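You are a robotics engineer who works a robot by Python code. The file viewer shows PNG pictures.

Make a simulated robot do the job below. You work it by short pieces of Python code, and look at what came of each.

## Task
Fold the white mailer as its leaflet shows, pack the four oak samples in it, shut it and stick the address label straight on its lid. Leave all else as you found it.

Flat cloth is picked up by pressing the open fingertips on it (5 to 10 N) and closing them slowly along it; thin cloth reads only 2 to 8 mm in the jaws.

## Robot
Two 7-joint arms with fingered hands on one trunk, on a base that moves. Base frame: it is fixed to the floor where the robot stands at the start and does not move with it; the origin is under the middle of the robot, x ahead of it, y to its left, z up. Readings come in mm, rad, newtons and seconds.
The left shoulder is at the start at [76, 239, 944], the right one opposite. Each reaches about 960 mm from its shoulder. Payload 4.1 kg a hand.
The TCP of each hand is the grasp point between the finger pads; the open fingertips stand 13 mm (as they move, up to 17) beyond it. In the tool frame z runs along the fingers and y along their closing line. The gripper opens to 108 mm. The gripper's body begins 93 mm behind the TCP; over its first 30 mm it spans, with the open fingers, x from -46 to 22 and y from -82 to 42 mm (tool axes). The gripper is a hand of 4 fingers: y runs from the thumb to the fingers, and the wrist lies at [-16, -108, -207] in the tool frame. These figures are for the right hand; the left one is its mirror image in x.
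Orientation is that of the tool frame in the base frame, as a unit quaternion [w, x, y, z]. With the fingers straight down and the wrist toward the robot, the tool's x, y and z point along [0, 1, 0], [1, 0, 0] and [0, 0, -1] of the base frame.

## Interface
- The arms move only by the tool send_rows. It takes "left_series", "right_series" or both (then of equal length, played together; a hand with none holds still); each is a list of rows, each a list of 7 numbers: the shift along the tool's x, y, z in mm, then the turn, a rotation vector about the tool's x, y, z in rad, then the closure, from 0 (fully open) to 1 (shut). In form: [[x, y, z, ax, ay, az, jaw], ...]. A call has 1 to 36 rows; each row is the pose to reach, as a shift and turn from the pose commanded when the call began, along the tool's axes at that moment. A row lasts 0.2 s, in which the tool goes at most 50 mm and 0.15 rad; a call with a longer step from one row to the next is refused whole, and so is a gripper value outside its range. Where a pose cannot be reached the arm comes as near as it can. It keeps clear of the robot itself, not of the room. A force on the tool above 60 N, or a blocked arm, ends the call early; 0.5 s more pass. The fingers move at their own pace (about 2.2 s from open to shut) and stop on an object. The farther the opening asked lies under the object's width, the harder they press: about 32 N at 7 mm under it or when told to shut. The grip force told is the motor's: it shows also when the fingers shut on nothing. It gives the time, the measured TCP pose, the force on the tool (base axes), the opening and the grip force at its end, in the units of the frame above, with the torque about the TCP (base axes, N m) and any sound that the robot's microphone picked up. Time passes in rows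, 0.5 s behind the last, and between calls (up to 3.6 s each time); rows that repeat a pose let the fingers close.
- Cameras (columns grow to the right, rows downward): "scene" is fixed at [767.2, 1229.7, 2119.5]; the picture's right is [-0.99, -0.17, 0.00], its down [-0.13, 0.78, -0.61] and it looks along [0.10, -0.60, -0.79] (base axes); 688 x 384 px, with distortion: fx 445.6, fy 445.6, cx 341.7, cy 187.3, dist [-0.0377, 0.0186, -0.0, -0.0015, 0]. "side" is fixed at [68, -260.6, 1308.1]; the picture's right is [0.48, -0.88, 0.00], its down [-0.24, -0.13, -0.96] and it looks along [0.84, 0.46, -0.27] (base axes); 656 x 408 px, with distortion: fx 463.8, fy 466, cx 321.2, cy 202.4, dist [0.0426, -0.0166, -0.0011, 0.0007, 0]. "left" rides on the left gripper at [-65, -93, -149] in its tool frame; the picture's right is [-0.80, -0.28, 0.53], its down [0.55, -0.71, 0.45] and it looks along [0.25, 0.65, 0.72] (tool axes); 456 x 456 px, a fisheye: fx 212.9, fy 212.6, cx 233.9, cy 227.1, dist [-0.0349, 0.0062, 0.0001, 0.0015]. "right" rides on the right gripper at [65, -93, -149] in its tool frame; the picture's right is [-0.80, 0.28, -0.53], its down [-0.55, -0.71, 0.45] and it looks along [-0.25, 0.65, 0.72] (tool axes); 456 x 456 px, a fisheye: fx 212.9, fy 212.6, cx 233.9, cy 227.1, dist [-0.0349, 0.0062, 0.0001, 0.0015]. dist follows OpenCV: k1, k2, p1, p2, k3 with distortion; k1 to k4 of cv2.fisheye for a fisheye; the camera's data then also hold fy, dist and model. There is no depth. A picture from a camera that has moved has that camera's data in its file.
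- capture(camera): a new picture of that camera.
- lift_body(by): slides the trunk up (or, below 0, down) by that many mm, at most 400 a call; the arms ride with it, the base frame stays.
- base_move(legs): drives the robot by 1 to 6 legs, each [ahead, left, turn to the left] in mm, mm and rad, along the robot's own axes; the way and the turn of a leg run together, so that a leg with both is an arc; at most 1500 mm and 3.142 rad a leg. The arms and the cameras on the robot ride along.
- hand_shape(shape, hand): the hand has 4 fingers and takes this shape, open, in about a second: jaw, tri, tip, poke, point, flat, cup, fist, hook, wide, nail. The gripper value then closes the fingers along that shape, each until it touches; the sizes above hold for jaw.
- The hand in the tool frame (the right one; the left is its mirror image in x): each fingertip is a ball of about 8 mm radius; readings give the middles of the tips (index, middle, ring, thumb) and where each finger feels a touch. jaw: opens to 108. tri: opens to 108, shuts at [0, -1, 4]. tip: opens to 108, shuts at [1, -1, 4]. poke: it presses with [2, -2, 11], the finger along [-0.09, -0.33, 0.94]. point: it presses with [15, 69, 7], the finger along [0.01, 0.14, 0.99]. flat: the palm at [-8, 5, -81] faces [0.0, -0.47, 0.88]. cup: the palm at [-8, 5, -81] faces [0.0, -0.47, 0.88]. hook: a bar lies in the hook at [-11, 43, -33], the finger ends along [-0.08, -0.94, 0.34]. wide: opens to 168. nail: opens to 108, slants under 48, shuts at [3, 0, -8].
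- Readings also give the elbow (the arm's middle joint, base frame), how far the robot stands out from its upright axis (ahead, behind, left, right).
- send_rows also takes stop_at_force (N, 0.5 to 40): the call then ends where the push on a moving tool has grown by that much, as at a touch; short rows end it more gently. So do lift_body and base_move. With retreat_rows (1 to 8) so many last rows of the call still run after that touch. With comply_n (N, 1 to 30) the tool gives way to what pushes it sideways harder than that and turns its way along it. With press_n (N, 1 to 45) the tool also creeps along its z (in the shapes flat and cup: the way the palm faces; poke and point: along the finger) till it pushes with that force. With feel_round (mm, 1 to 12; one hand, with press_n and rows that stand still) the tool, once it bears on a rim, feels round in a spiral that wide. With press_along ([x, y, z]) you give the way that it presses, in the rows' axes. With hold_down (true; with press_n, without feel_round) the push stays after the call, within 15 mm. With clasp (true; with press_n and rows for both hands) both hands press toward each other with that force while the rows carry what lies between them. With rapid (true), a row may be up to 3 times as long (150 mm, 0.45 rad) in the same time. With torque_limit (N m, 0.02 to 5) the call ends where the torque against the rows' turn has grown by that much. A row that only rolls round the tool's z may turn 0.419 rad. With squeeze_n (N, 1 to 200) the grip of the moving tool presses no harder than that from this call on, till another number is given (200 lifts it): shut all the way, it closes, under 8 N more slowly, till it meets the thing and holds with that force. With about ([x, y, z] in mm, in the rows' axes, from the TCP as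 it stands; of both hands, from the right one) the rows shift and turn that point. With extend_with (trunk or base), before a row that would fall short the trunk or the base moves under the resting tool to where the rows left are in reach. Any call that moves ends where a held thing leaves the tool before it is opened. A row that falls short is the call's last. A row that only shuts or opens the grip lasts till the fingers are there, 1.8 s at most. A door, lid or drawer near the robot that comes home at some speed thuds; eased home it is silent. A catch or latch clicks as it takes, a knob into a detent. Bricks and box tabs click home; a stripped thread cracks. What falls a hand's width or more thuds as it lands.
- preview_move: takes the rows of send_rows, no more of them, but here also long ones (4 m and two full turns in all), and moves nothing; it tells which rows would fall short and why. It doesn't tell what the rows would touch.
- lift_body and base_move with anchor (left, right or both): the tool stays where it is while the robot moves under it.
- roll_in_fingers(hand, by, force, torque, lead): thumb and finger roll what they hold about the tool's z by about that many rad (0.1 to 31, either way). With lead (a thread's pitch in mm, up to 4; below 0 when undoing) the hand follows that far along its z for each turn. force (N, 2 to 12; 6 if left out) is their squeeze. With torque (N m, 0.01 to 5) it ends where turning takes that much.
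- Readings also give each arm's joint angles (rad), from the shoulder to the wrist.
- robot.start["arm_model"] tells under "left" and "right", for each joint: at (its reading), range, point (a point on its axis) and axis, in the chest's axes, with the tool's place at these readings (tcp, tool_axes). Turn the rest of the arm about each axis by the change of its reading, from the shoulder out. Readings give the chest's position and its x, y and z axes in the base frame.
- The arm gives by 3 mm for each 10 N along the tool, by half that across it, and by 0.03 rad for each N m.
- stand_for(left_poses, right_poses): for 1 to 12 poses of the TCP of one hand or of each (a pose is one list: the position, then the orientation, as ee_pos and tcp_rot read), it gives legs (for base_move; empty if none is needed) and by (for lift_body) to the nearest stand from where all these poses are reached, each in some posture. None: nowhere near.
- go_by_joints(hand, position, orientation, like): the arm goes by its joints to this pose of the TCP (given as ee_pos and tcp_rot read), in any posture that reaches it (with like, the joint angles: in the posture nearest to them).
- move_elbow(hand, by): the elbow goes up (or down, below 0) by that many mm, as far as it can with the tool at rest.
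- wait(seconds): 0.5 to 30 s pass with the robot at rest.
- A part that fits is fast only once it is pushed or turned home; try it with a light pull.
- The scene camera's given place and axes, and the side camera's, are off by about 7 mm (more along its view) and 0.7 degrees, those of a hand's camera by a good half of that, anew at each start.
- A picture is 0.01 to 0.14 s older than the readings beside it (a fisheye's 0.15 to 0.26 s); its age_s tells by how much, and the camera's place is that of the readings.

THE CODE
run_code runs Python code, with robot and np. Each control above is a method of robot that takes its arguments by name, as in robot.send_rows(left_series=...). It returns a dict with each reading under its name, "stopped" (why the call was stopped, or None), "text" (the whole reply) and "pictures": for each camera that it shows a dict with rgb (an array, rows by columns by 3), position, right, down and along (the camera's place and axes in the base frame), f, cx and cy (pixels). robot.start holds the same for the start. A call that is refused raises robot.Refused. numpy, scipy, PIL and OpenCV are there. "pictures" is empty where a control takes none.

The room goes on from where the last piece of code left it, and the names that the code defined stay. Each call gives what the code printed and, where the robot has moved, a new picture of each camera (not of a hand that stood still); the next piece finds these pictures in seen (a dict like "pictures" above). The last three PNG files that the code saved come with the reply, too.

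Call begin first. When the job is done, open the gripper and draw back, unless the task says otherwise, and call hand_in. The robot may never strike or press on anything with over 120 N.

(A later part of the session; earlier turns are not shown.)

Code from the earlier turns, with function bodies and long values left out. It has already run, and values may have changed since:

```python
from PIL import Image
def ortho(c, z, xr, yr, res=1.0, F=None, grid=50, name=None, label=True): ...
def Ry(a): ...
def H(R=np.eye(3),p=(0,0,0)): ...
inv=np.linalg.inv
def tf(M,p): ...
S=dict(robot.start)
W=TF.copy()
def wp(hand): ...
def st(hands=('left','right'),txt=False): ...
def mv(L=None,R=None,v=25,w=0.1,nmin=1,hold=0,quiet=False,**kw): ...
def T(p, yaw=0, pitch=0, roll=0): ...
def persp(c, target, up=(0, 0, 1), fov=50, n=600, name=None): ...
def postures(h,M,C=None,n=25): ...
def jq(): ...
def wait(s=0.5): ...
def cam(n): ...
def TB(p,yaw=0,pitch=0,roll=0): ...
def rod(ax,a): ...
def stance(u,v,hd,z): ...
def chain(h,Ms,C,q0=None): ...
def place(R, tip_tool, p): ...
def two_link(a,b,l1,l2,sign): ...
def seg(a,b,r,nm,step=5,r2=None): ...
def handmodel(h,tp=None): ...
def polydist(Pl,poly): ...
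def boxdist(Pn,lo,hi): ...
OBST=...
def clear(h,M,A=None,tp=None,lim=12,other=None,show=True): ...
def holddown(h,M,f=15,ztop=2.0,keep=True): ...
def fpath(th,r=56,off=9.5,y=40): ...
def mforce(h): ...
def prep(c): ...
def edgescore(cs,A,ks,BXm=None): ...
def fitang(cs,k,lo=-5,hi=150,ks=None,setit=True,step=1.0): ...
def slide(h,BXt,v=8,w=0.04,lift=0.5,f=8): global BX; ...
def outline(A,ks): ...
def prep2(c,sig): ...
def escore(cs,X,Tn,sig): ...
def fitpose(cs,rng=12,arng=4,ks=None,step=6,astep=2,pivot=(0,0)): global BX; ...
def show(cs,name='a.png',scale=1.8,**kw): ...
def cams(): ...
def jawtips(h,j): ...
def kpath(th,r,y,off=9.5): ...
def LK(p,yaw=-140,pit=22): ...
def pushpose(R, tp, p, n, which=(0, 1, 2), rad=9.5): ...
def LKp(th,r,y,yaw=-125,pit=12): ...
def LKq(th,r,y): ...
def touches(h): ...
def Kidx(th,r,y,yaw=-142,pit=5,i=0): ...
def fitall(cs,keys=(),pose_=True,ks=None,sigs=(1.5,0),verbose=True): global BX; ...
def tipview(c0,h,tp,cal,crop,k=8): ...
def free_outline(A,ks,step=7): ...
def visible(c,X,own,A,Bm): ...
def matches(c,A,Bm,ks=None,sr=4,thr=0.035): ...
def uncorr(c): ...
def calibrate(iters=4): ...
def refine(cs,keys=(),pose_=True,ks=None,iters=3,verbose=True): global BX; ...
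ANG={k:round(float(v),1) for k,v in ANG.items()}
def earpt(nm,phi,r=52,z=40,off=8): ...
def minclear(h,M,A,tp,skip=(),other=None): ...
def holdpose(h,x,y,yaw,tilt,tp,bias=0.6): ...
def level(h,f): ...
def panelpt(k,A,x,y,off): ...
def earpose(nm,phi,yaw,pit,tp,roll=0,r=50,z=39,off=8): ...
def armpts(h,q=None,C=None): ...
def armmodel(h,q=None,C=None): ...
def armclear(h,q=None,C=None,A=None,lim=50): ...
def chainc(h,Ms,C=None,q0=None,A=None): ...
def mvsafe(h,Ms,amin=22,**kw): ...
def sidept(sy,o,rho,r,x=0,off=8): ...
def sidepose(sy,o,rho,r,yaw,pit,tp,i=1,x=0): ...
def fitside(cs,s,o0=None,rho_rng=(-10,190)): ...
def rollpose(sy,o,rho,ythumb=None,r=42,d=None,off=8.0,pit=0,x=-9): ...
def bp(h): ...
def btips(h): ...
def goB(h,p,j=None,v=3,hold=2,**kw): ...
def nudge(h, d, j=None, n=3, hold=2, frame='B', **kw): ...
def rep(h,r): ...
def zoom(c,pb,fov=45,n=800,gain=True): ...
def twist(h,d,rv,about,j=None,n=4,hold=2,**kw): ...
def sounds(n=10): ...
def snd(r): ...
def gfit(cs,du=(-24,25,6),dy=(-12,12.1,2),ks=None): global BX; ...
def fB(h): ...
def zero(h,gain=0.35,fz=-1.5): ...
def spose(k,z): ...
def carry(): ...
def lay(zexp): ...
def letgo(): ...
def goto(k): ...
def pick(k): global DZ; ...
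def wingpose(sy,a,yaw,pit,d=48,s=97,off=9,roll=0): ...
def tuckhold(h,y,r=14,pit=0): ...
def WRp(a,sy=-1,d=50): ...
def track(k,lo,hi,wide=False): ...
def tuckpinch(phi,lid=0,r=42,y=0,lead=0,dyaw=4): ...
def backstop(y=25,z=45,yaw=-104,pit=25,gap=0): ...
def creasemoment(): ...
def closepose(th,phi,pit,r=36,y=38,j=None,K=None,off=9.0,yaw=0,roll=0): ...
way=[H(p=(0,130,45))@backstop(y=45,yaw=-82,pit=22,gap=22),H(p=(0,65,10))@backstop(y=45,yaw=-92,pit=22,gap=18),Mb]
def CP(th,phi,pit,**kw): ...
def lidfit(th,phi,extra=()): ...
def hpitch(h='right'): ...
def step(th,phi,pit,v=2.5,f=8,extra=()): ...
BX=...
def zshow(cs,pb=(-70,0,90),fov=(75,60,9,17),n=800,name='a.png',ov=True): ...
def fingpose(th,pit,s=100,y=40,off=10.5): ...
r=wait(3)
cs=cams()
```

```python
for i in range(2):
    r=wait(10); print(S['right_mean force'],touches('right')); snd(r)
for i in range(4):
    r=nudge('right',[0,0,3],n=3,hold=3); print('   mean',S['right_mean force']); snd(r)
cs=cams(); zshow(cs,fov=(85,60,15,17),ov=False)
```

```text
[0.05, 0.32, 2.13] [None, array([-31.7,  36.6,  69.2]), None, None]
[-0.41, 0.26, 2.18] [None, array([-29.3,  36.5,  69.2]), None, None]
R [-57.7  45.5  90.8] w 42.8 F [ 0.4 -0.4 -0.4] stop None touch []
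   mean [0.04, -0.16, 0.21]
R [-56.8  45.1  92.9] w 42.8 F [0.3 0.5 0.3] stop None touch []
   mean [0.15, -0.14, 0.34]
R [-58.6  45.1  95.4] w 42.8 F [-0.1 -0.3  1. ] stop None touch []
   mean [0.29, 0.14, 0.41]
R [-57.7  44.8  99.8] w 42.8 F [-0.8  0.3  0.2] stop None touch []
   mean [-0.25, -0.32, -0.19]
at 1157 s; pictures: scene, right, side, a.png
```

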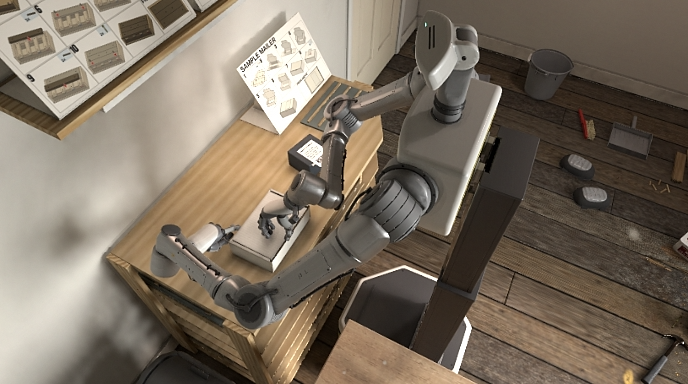

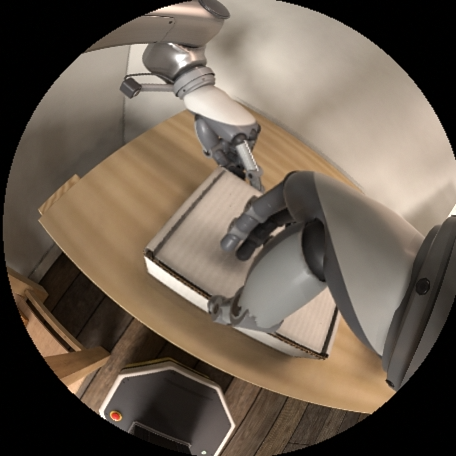

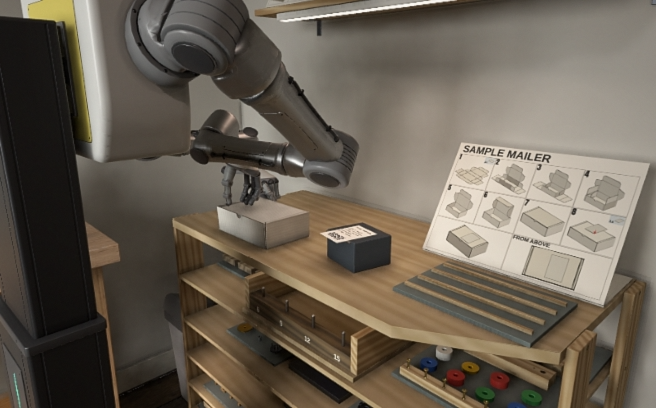

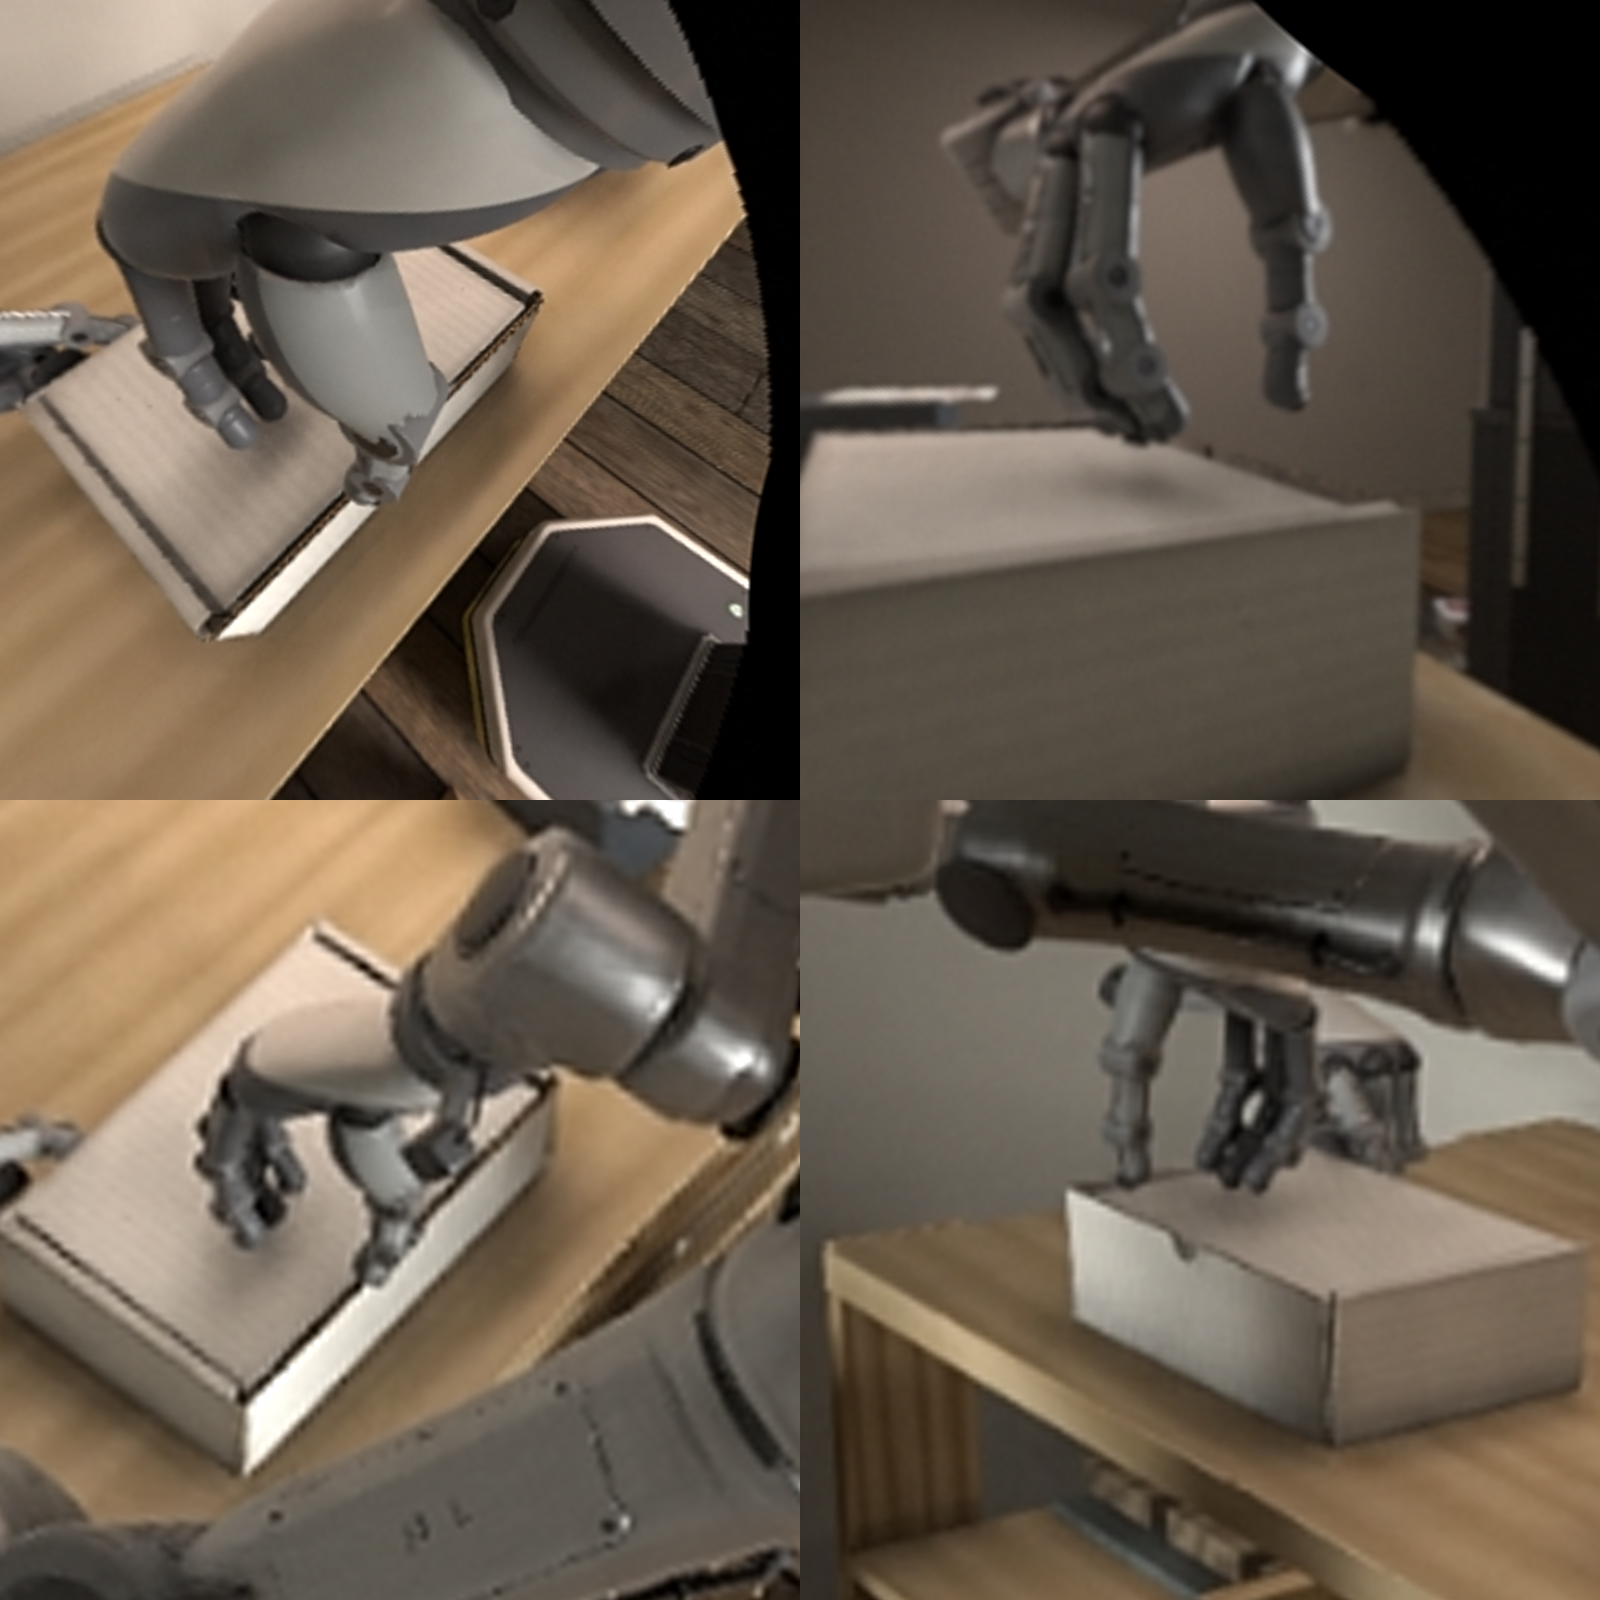

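```python
ANG.update(lid=91.3,tuck=88,K=89.5)
M=wp('left'); ok=mvsafe('left',[H(p=(10,10,0))@M,way[1],way[0],T([930,1120,1010],-75,20)],v=12)
ok=mvsafe('right',[H(p=(0,0,50))@wp('right'),TB([-40,-110,140],10,0)],v=20)
cs=cams(); refine(cs,['F','K']); show(cs)
V=[cs[0]]
for M in (T([900,560,1020],10),T([890,440,1000],0),T([960,430,1000],20)):
    mvsafe('right',[M],v=25); wait(0.5); V.append(cam('right'))
jq()
Image.fromarray(np.hstack([ortho(c,932,(800,1040),(410,610),0.45,F=W,grid=20) for c in V[1:]+[cam('side')]])).save('b.png')
Image.fromarray(np.hstack([persp(V[2],[890,515,925],fov=60,n=800)['rgb'],persp(cam('side'),[890,515,915],fov=14,n=800)['rgb']])).save('c.png')
```

```text
L p [ 929.5 1119.9 1008.8] y [ 0.24 -0.91  0.34] z [ 0.09 -0.33 -0.94] F [-0.4 -0.9 -0.2] w 103.7 g 0.0 point
  arm {} []
R p [861.3 715.7 999.2] y [ 0.98  0.19 -0.  ] z [-0.01  0.   -1.  ] F [ 0.4 -0.1 -0.7] w 42.8 g 0.2 jaw
  arm {} []
refine med 0.64 [43, 35, 67, 44] BX [897.8 832.6] 2.18 {'F': 87.7, 'K': 90.6}
R p [ 898.8  559.5 1021.4] y [ 0.98  0.18 -0.  ] z [-0.   -0.01 -1.  ] F [ 0.4 -0.2  0.6] w 42.8 g 0.1 jaw
  arm {} []
R p [891.1 441.6 996.9] y [1. 0. 0.] z [ 0.    0.01 -1.  ] F [ 0.1 -0.7  0. ] w 42.8 g 0.0 jaw
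  arm {} []
R p [ 960.2  431.9 1002. ] y [ 0.94  0.34 -0.  ] z [ 0. -0. -1.] F [0.1 0.  0.2] w 42.8 g 0.1 jaw
  arm {} []
left [ 0.22  1.13 -0.12  1.53  2.1  -1.37 -1.32] elbow [ 559. 1238. 1205.]
right [ 0.93  1.31 -1.54  2.3   0.34 -0.88  1.39] elbow [ 718.   95. 1327.]
chest [ 424.  653. 1355.]
at 1174 s; pictures: scene, right, left, side, a.png, b.png, c.png
```

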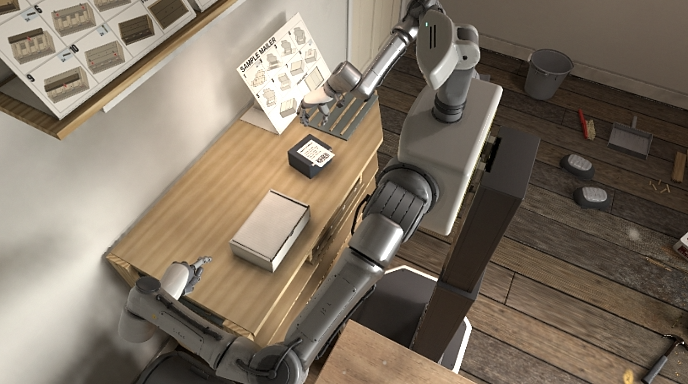

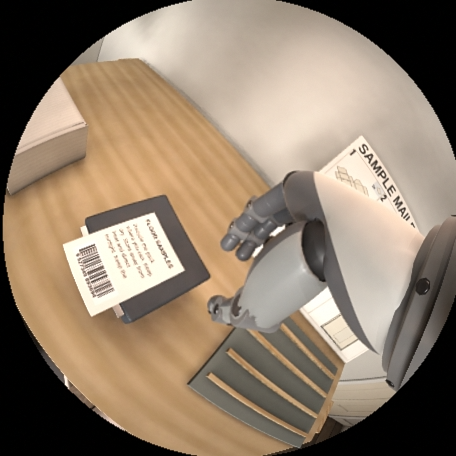

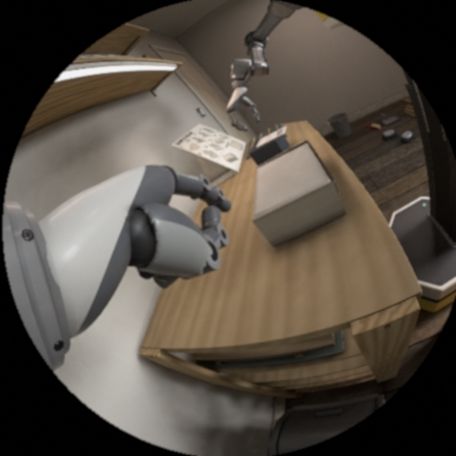

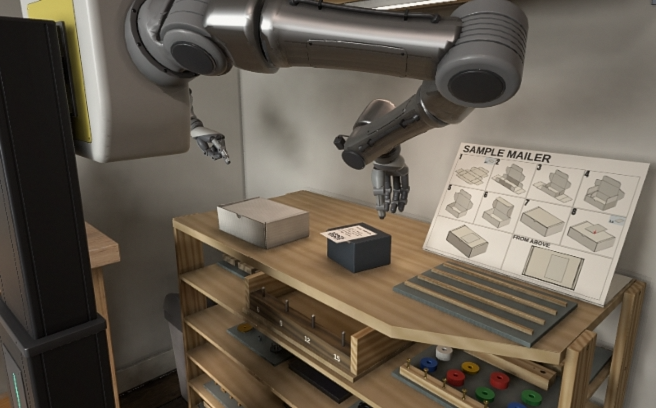

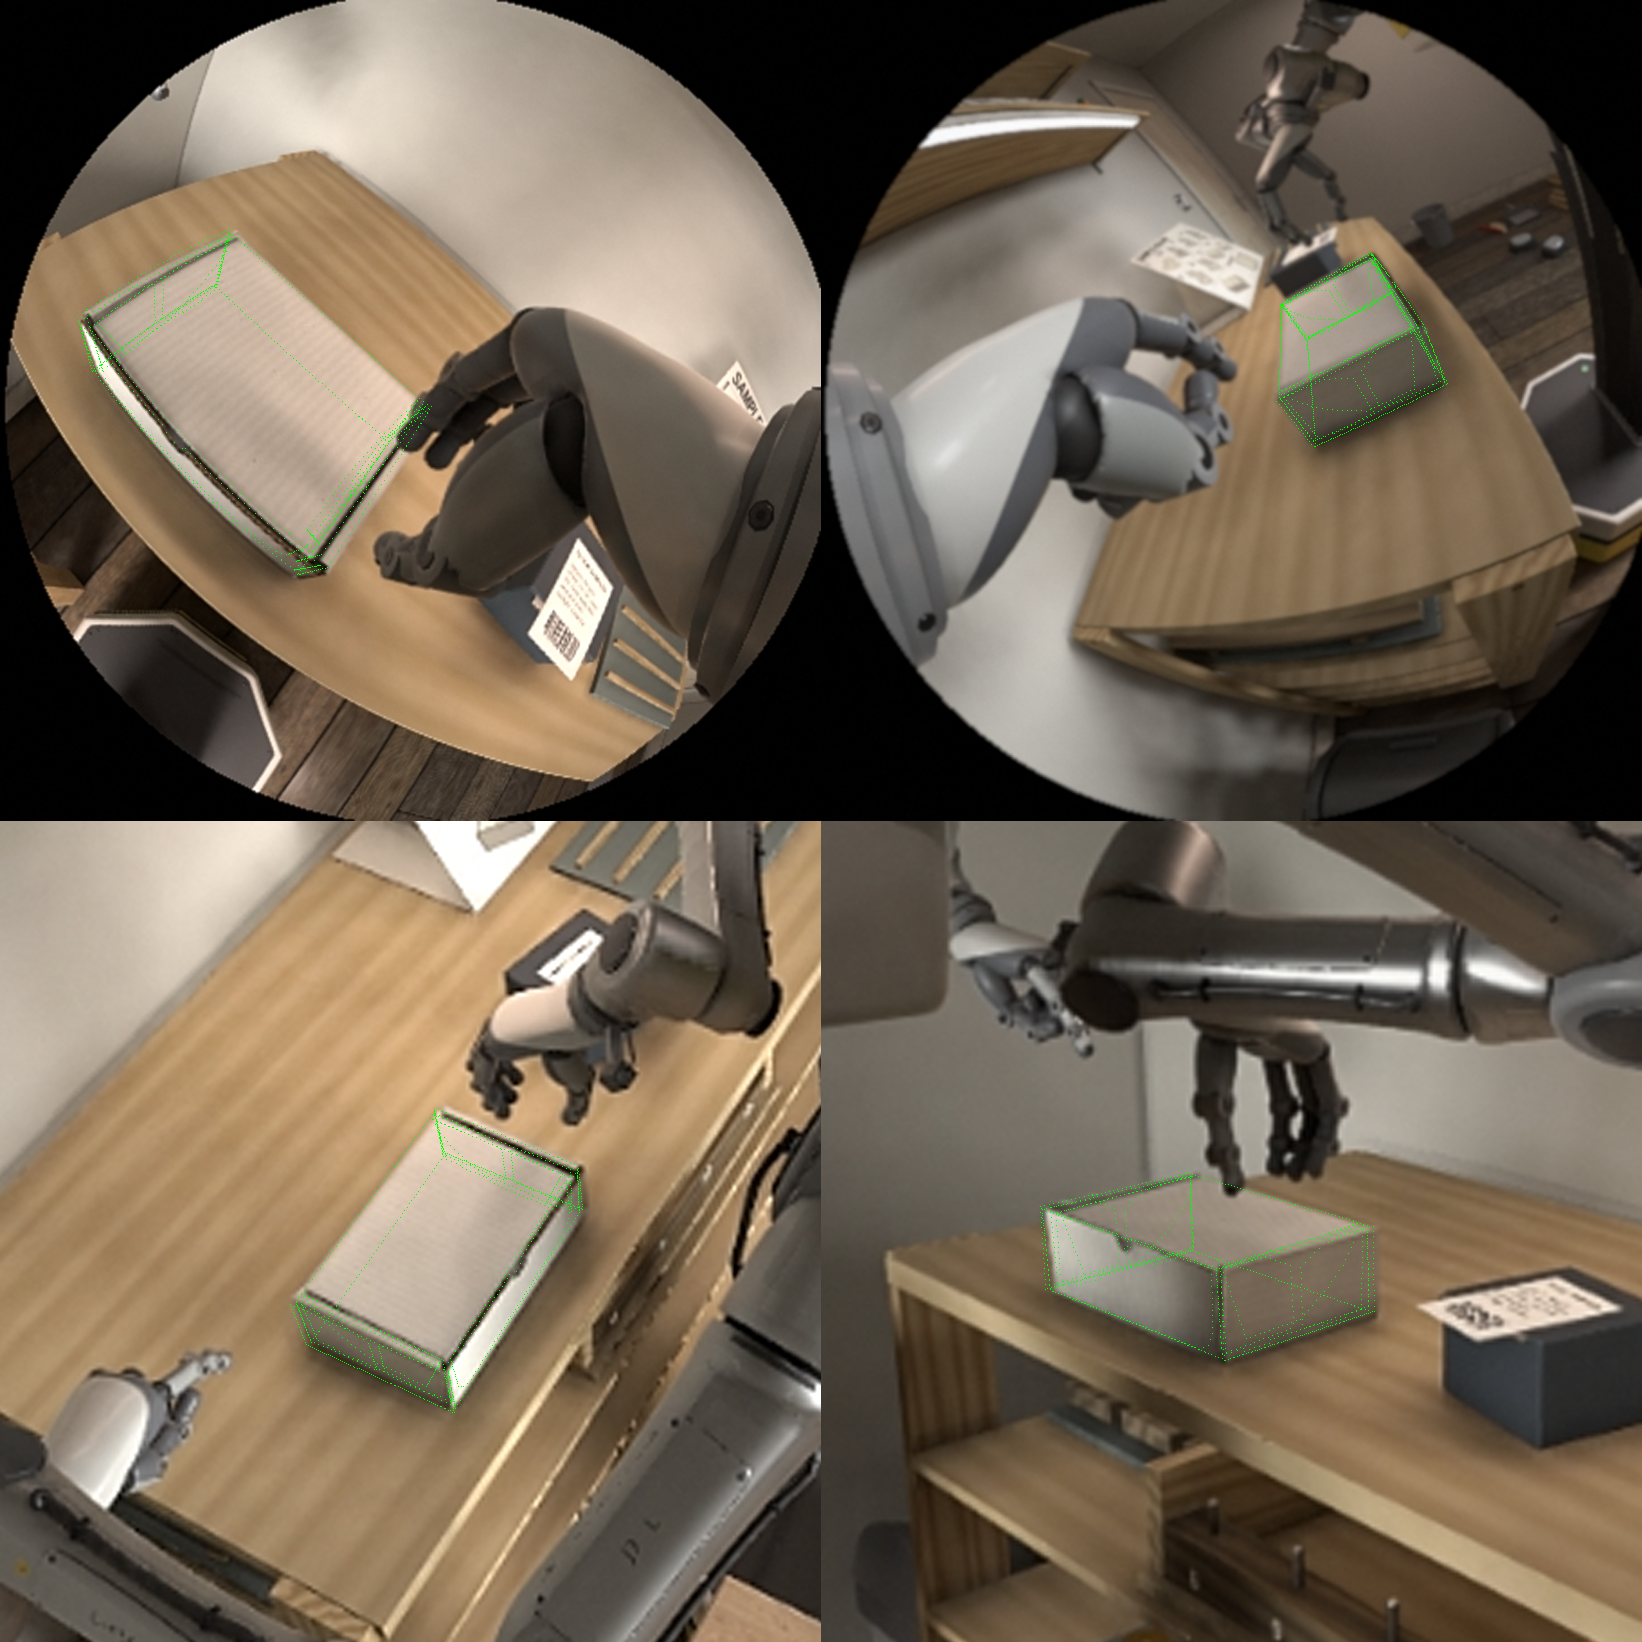

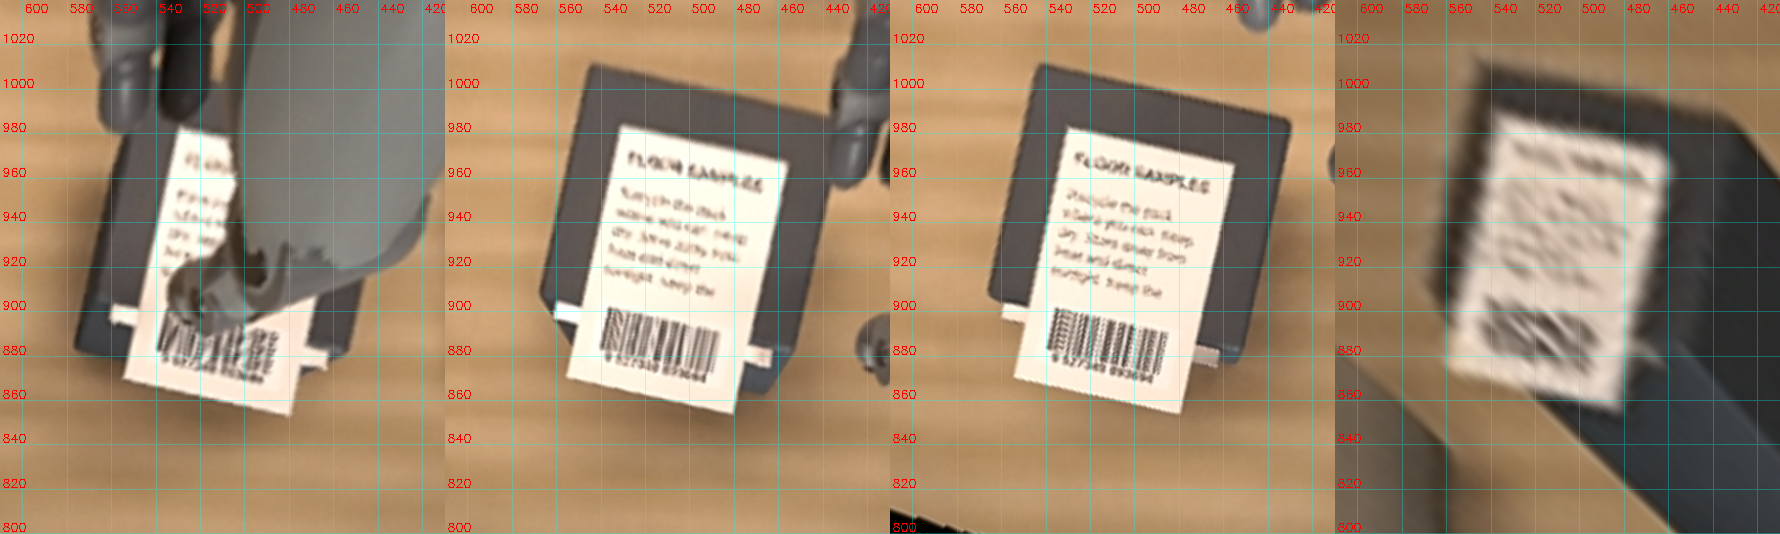

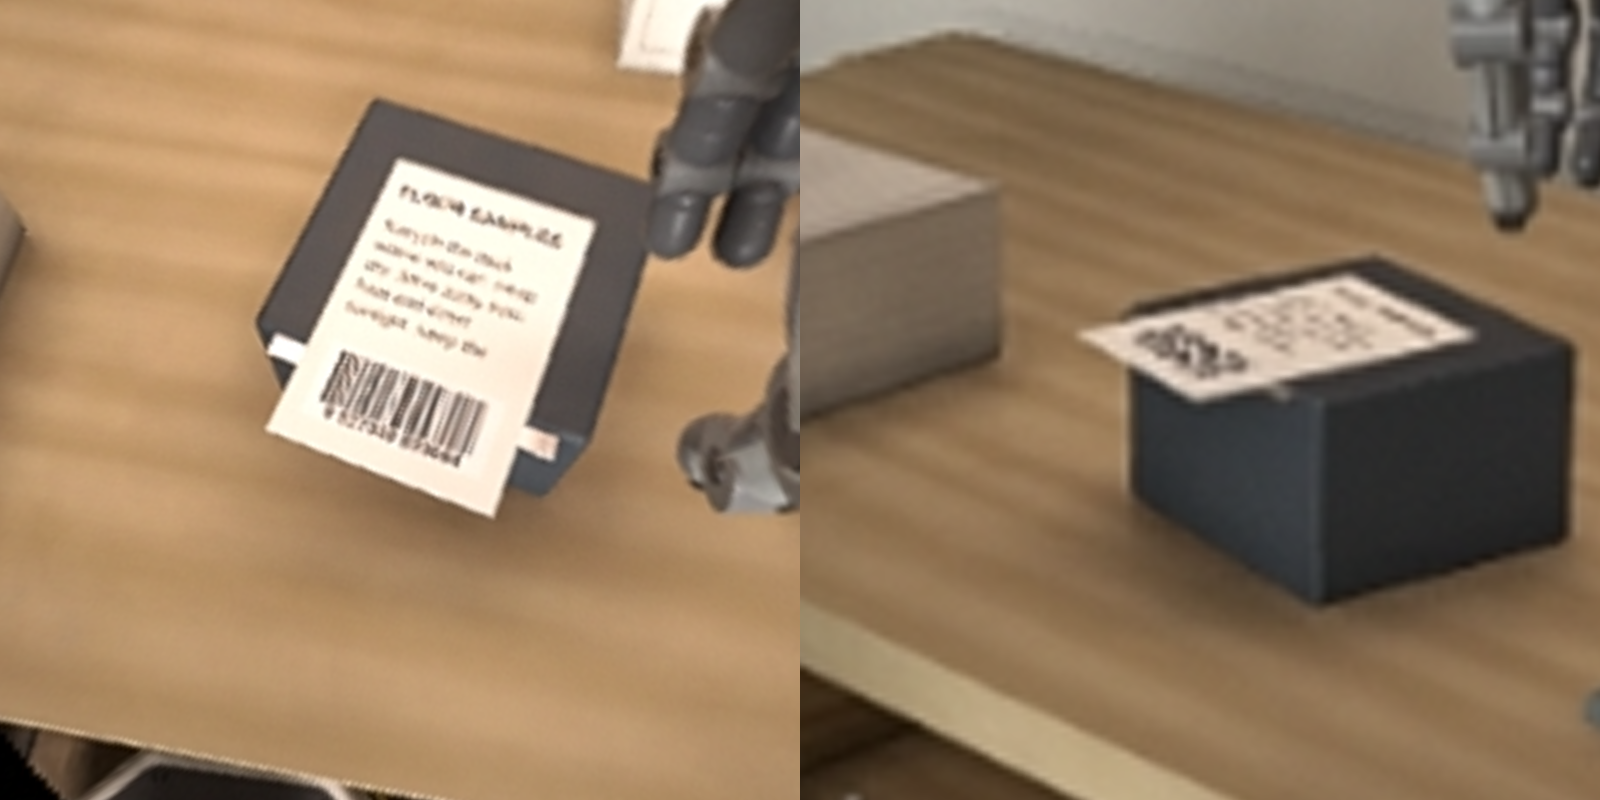

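```python
print(OBST)
st()
cs=cams()
from PIL import Image
for c,n in zip(cs,['right','left','scene','side']):
    print(n,c['rgb'].shape)
Image.fromarray(cs[2]['rgb']).resize((1376,768),Image.LANCZOS).save('a.png')
Image.fromarray(cs[3]['rgb']).resize((1312,816),Image.LANCZOS).save('b.png')
Image.fromarray(cs[0]['rgb']).resize((912,912),Image.LANCZOS).save('c.png')
```

```text
{'table': ((763, 20, 300), (1340, 1125, 861.0)), 'postF': ((770, 1125, 300), (860, 1140, 861.0)), 'postB': ((1225, 1125, 300), (1310, 1140, 861.0)), 'disp': ((840, 425, 861.0), (1015, 590, 935)), 'bench': ((-900, 971, 0), (547, 1600, 872)), 'wall': ((1340, -500, 0), (1400, 2000, 2500)), 'shelf': ((1115, 0, 1470), (1400, 1130, 1900)), 'leaf': ((1130, 0, 861.0), (1340, 430, 1125)), 'rack': ((740, 420, 700), (900, 820, 815)), 'samples': ((860, 55, 861.0), (1085, 350, 890)), 'bottles': ((250, 1430, 870), (540, 1600, 1140))}
L p [ 929.6 1119.7 1008.9] y [ 0.24 -0.91  0.34] z [ 0.09 -0.33 -0.94] F [-1.   0.9 -0.5] w 103.7 g 0.1 point
R p [ 960.   431.9 1002.1] y [ 0.94  0.34 -0.  ] z [ 0. -0. -1.] F [-0.1  0.2  0.4] w 42.8 g 0.0 jaw
right (456, 456, 3)
left (456, 456, 3)
scene (384, 688, 3)
side (408, 656, 3)
at 1174 s; pictures: a.png, b.png, c.png
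```

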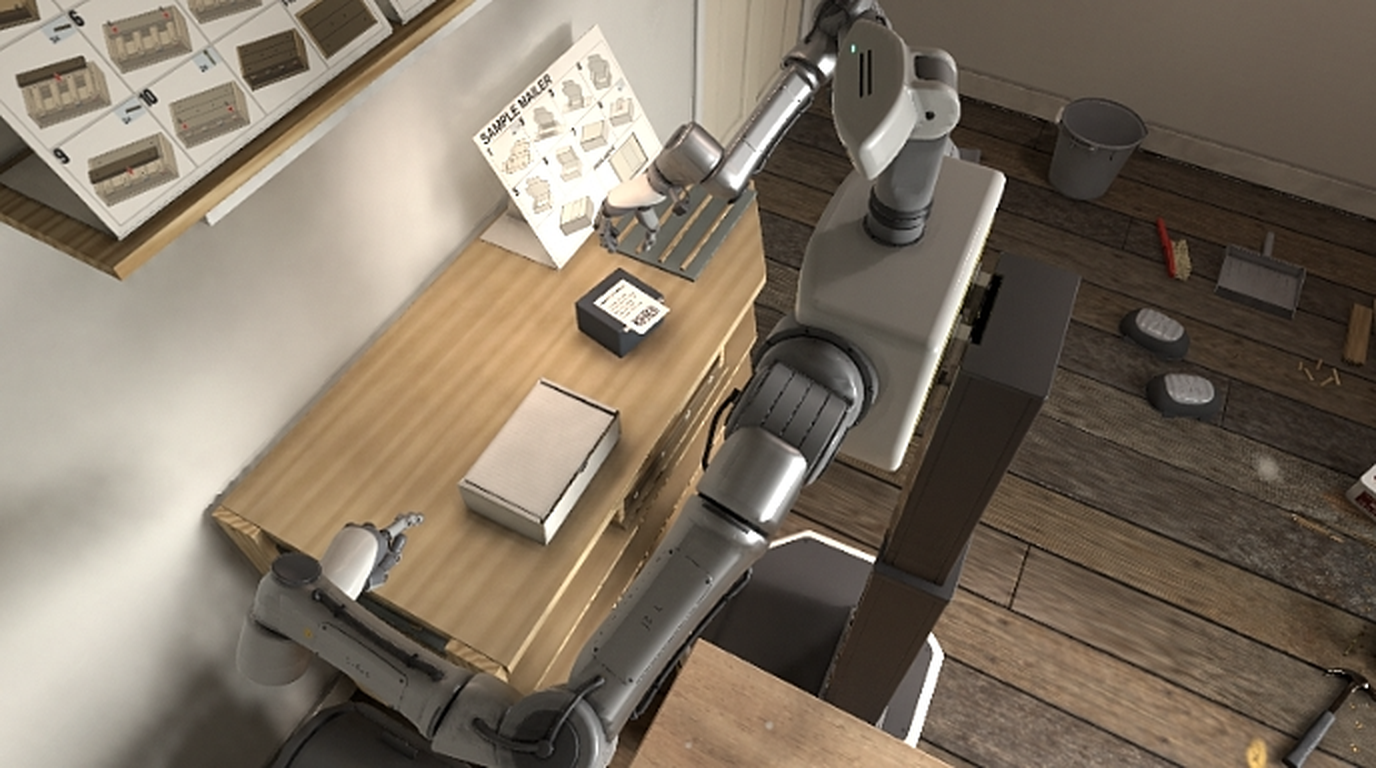

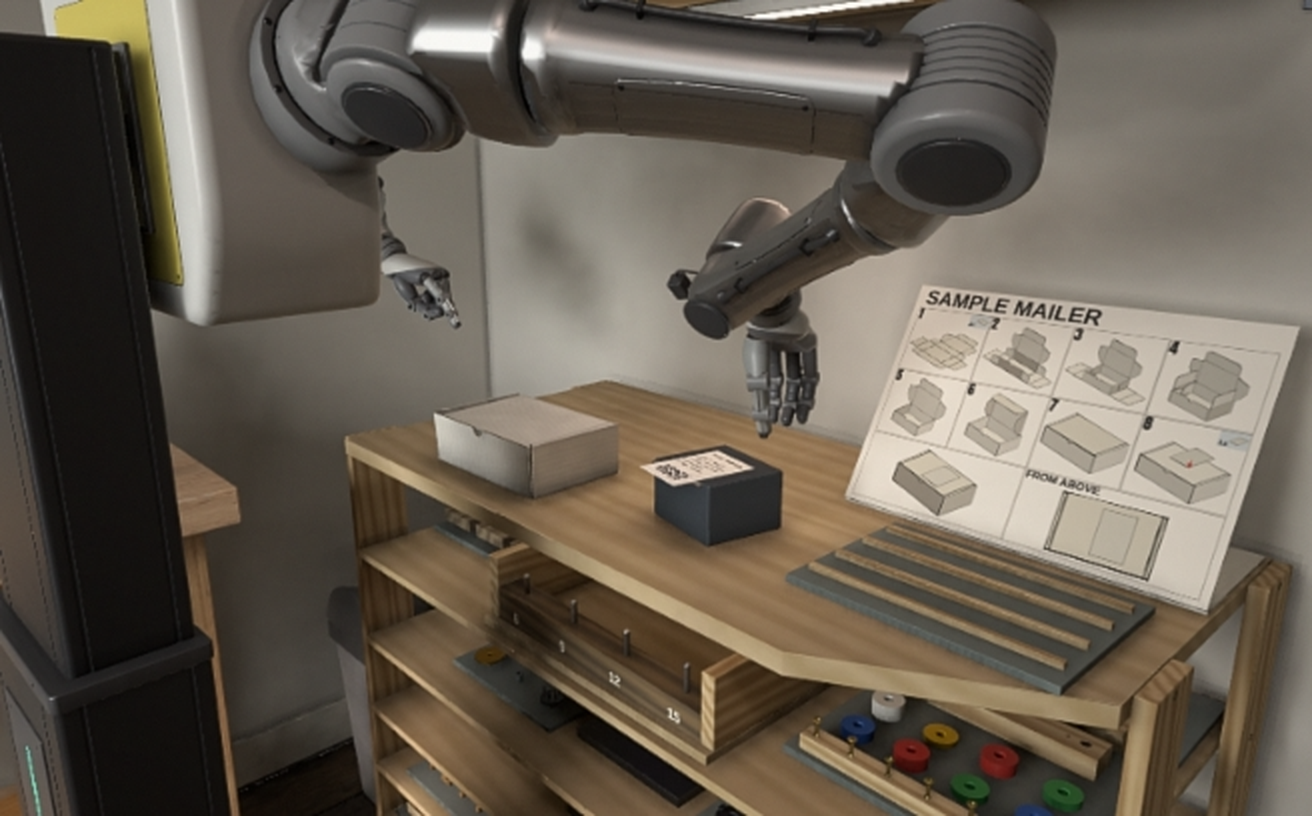

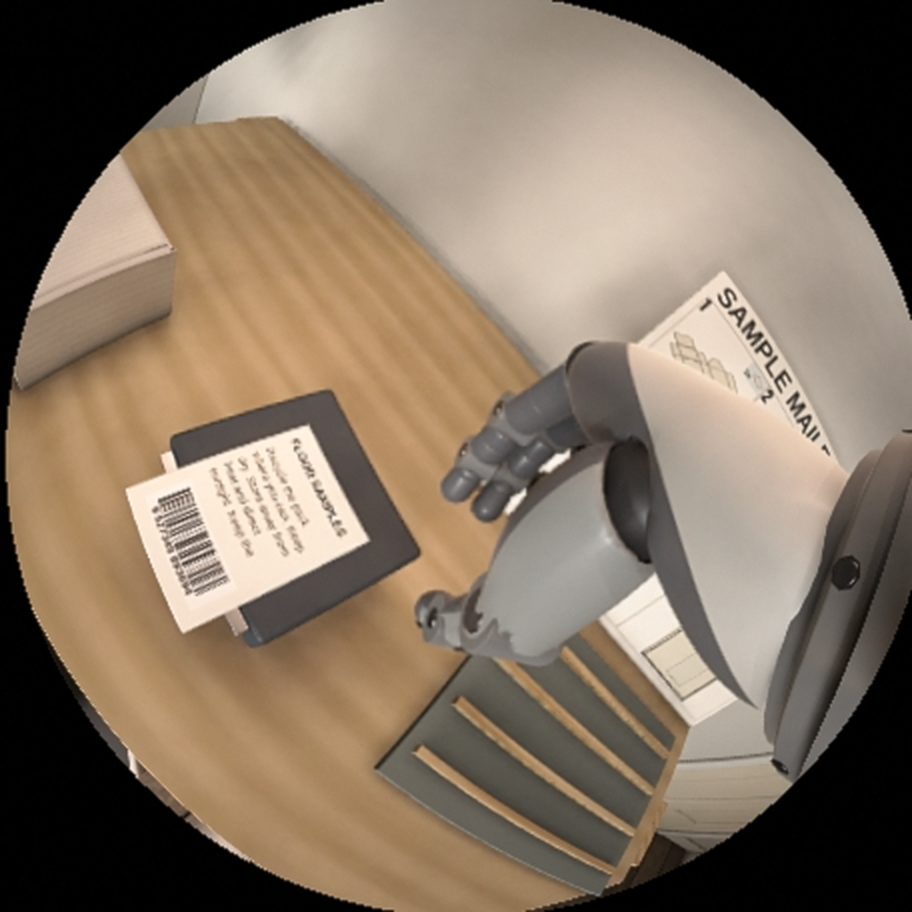

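```python
im=Image.fromarray(cs[3]['rgb'])
im.crop((490,190,656,310)).resize((1328,960),Image.LANCZOS).save('a.png')
im.crop((305,210,405,285)).resize((1200,900),Image.BICUBIC).save('b.png')
Image.fromarray(persp(cs[0],[905,505,925],fov=50,n=900)['rgb']).save('c.png')
jq()
for j in (0,0.5,0.7,0.8,0.9,1): print(j,jawtips('right',j))
```

```text
left [ 0.22  1.13 -0.12  1.53  2.1  -1.37 -1.32] elbow [ 559. 1238. 1205.]
right [ 0.93  1.31 -1.54  2.3   0.34 -0.88  1.39] elbow [ 718.   95. 1327.]
chest [ 424.  653. 1355.]
0 [[  8.8  61.2   4.4]
 [-10.1  61.8   4. ]
 [-27.8  62.5   0.5]
 [ -7.  -60.5   2.3]]
0.5 [[  8.55   34.617   5.233]
 [-10.267  34.55    4.   ]
 [-26.8    36.083  -0.083]
 [ -2.667 -35.5     3.05 ]]
0.7 [[  8.625  23.725   5.175]
 [-10.225  23.7     4.   ]
 [-26.825  25.1    -0.15 ]
 [ -1.1   -25.      3.15 ]]
0.8 [[  8.75  18.15   4.95]
 [-10.15  18.3    4.  ]
 [-27.05  19.4   -0.1 ]
 [ -0.4  -19.5    3.1 ]]
0.9 [[  8.875  12.575   4.725]
 [-10.075  12.9     4.   ]
 [-27.275  13.7    -0.05 ]
 [  0.3   -14.      3.05 ]]
1 [[  9.    7.    4.5]
 [-10.    7.5   4. ]
 [-27.5   8.    0. ]
 [  1.   -8.5   3. ]]
at 1174 s; pictures: a.png, b.png, c.png
```

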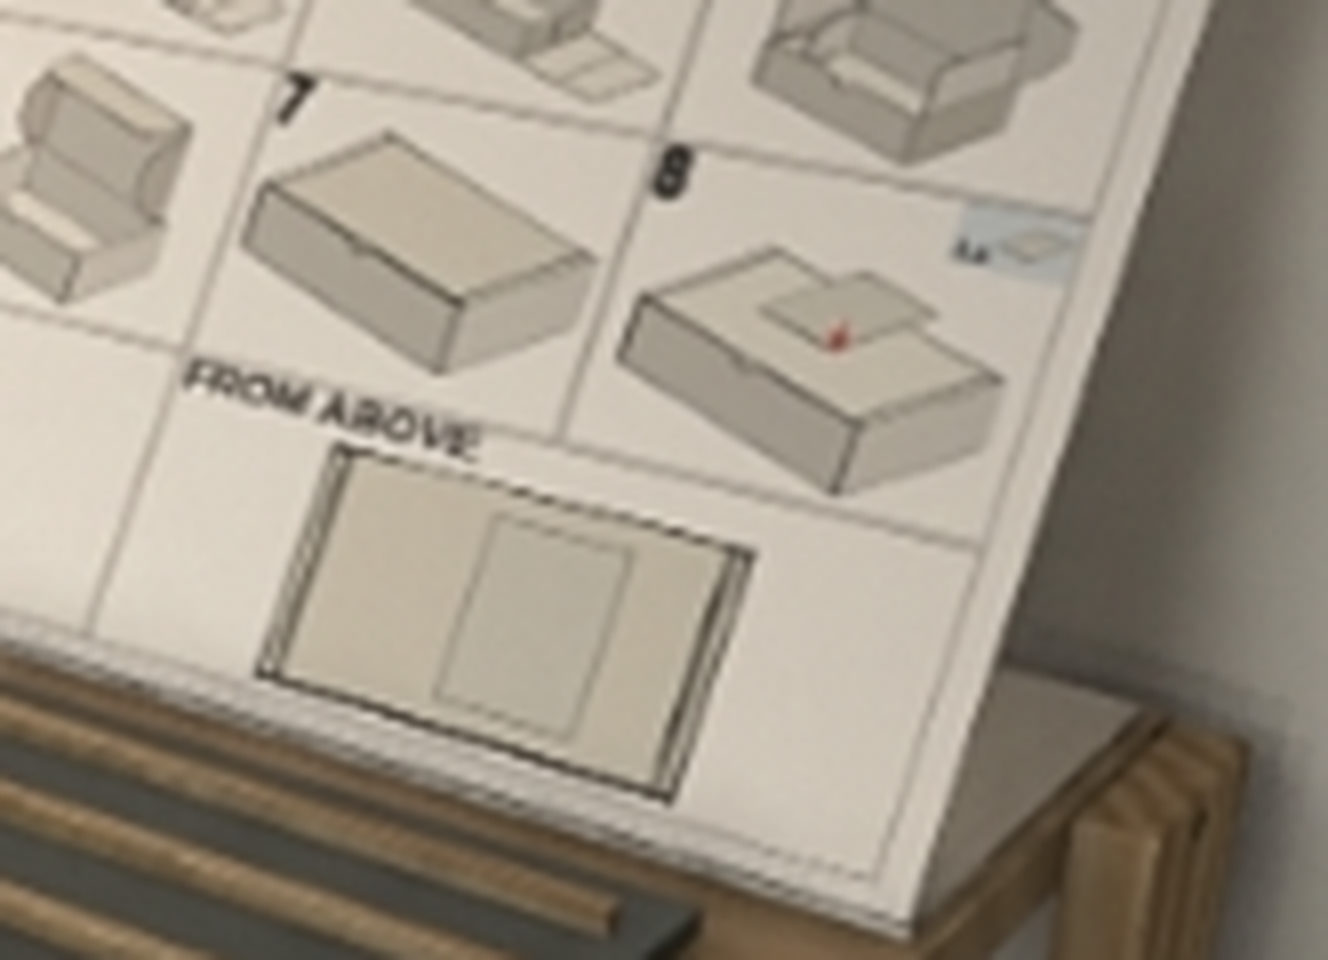

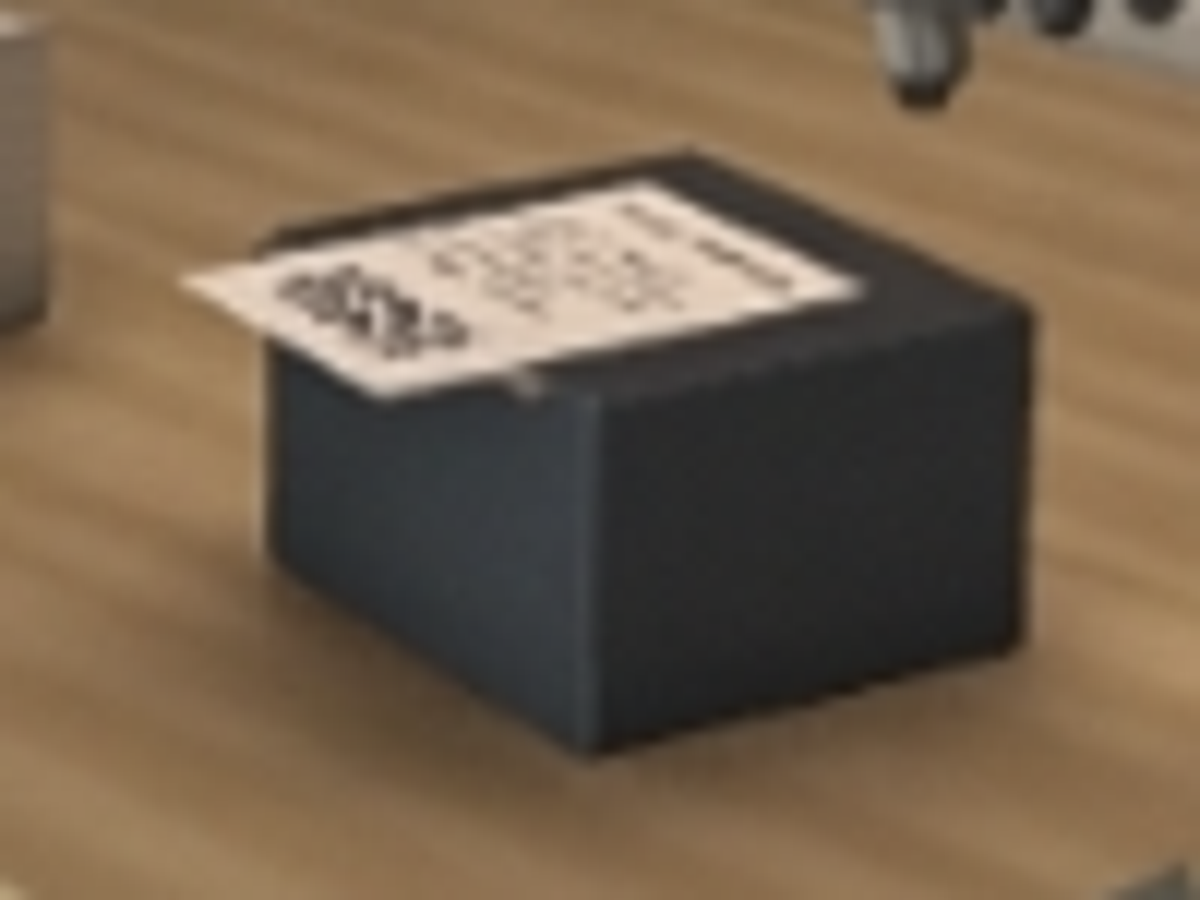

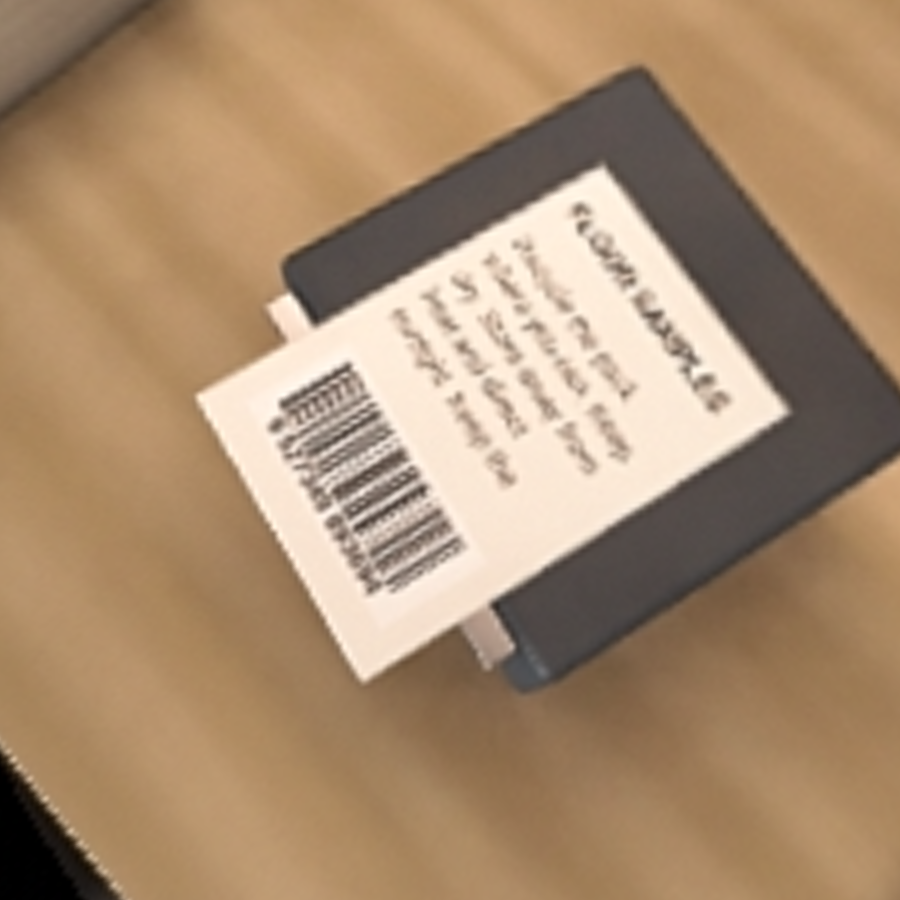

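```python
def TH(p,yaw,tilt,up=True,roll=0):
    # horizontal hand: z along yaw, tilted down by tilt; up=True: thumb on top
    a=np.radians(tilt)
    z=np.array([np.cos(a),0,-np.sin(a)]); y=np.array([np.sin(a),0,np.cos(a)])
    if up: y=-y
    x=np.cross(y,z)
    R0=np.stack([x,y,z],1)
    c,s=np.cos(np.radians(roll)),np.sin(np.radians(roll))
    R0=R0@np.array([[c,-s,0],[s,c,0],[0,0,1]])
    c,s=np.cos(np.radians(yaw)),np.sin(np.radians(yaw))
    M=np.eye(4); M[:3,:3]=np.array([[c,-s,0],[s,c,0],[0,0,1]])@R0; M[:3,3]=p
    return M
print(np.round(T([872,515,932],-12,90),2)); print(np.round(TH([872,515,932],-12,0,False),2))
print(np.round(wp('right'),2))
print(np.round(W,2)); print(np.round(BX,2))
am=robot.start['arm_model']['right']
print([j['range'] for j in am['joints']] if 'joints' in am else am)
```

```text
[[  0.21   0.     0.98 872.  ]
 [  0.98  -0.    -0.21 515.  ]
 [  0.     1.    -0.   932.  ]
 [  0.     0.     0.     1.  ]]
[[  0.21   0.     0.98 872.  ]
 [  0.98   0.    -0.21 515.  ]
 [  0.     1.     0.   932.  ]
 [  0.     0.     0.     1.  ]]
[[  -0.34    0.94    0.    960.02]
 [   0.94    0.34   -0.    431.9 ]
 [  -0.     -0.     -1.   1002.1 ]
 [   0.      0.      0.      1.  ]]
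[[ 0.95  0.31  0.    0.  ]
 [-0.31  0.95 -0.    0.  ]
 [-0.    0.    1.    0.  ]
 [ 0.    0.    0.    1.  ]]
[[  1.    -0.04   0.   897.79]
 [  0.04   1.     0.   832.58]
 [  0.     0.     1.   861.  ]
 [  0.     0.     0.     1.  ]]
{'at': [1.94238, 1.04667, -0.94963, 1.51739, -1.63363, 1.81218, -2.24537], 'range': [[-1.15192, 2.96706], [-0.40143, 2.56563], [-2.56563, 2.56563], [0.03491, 2.51327], [-2.86234, 2.86234], [-2.00713, 2.00713], [-3.00197, 3.00197]], 'point': [[67.2, -166.4, 0.4], [87.4, -231.2, 28.7], [165.8, -296.8, 81.2], [358.3, -424.7, 220.5], [414.9, -364.0, 293.0], [450.2, -153.2, 387.6], [483.5, -153.1, 343.8]], 'axis': [[-0.0009, -0.9556, 0.2948], [0.3657, -0.2747, -0.8893], [0.6826, -0.5704, 0.4569], [-0.6656, -0.2271, 0.7109], [0.3378, 0.7577, 0.5583], [-0.6223, 0.6248, -0.4715], [0.6049, 0.0017, -0.7963]], 'slides': [False, False, False, False, False, False, False], 'tcp': [559.2, -136.6, 181.1], 'tool_axes': [[-0.0008, 1.0, 0.0015], [1.0, 0.0008, 0.0039], [0.0039, 0.0015, -1.0]]}
at 1174 s; pictures: none, as the robot has not moved
```

```python
import time
for up in (True,False):
  for tilt in (10,):
    Ms=[TH([840,522,936],-12,tilt,up),TH([872,515,932],-12,tilt,up),TH([860,518,1000],-12,tilt,up),TH([850,806,1000],1,tilt,up),TH([850,806,955],1,tilt+5,up)]
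    for stn in [(421,657,2.4,1355),(340,640,0,1355),(260,640,0,1355),(260,660,0,1200),(180,660,0,1200),(180,660,0,1300)]:
        C=stance(*stn)
        print('up',up,'tilt',tilt,'stance',stn)
        try:
            ps=postures('right',Ms[1],C,n=12)
            print(ps)
        except Exception as e: print('ERR',e)
        break
```

```text
Traceback (most recent call last):
  File "code180", line 6, in <module>
    C=stance(*stn)
  File "code28", line 16, in stance
    def stance(u,v,hd,z): return H(Rz(TH+np.radians(hd)),tf(TF,[u+7,v,z]))
                                      ~~^~~~~~~~~~~~~~~
TypeError: unsupported operand type(s) for +: 'function' and 'float'
at 1174 s; pictures: none, as the robot has not moved
```

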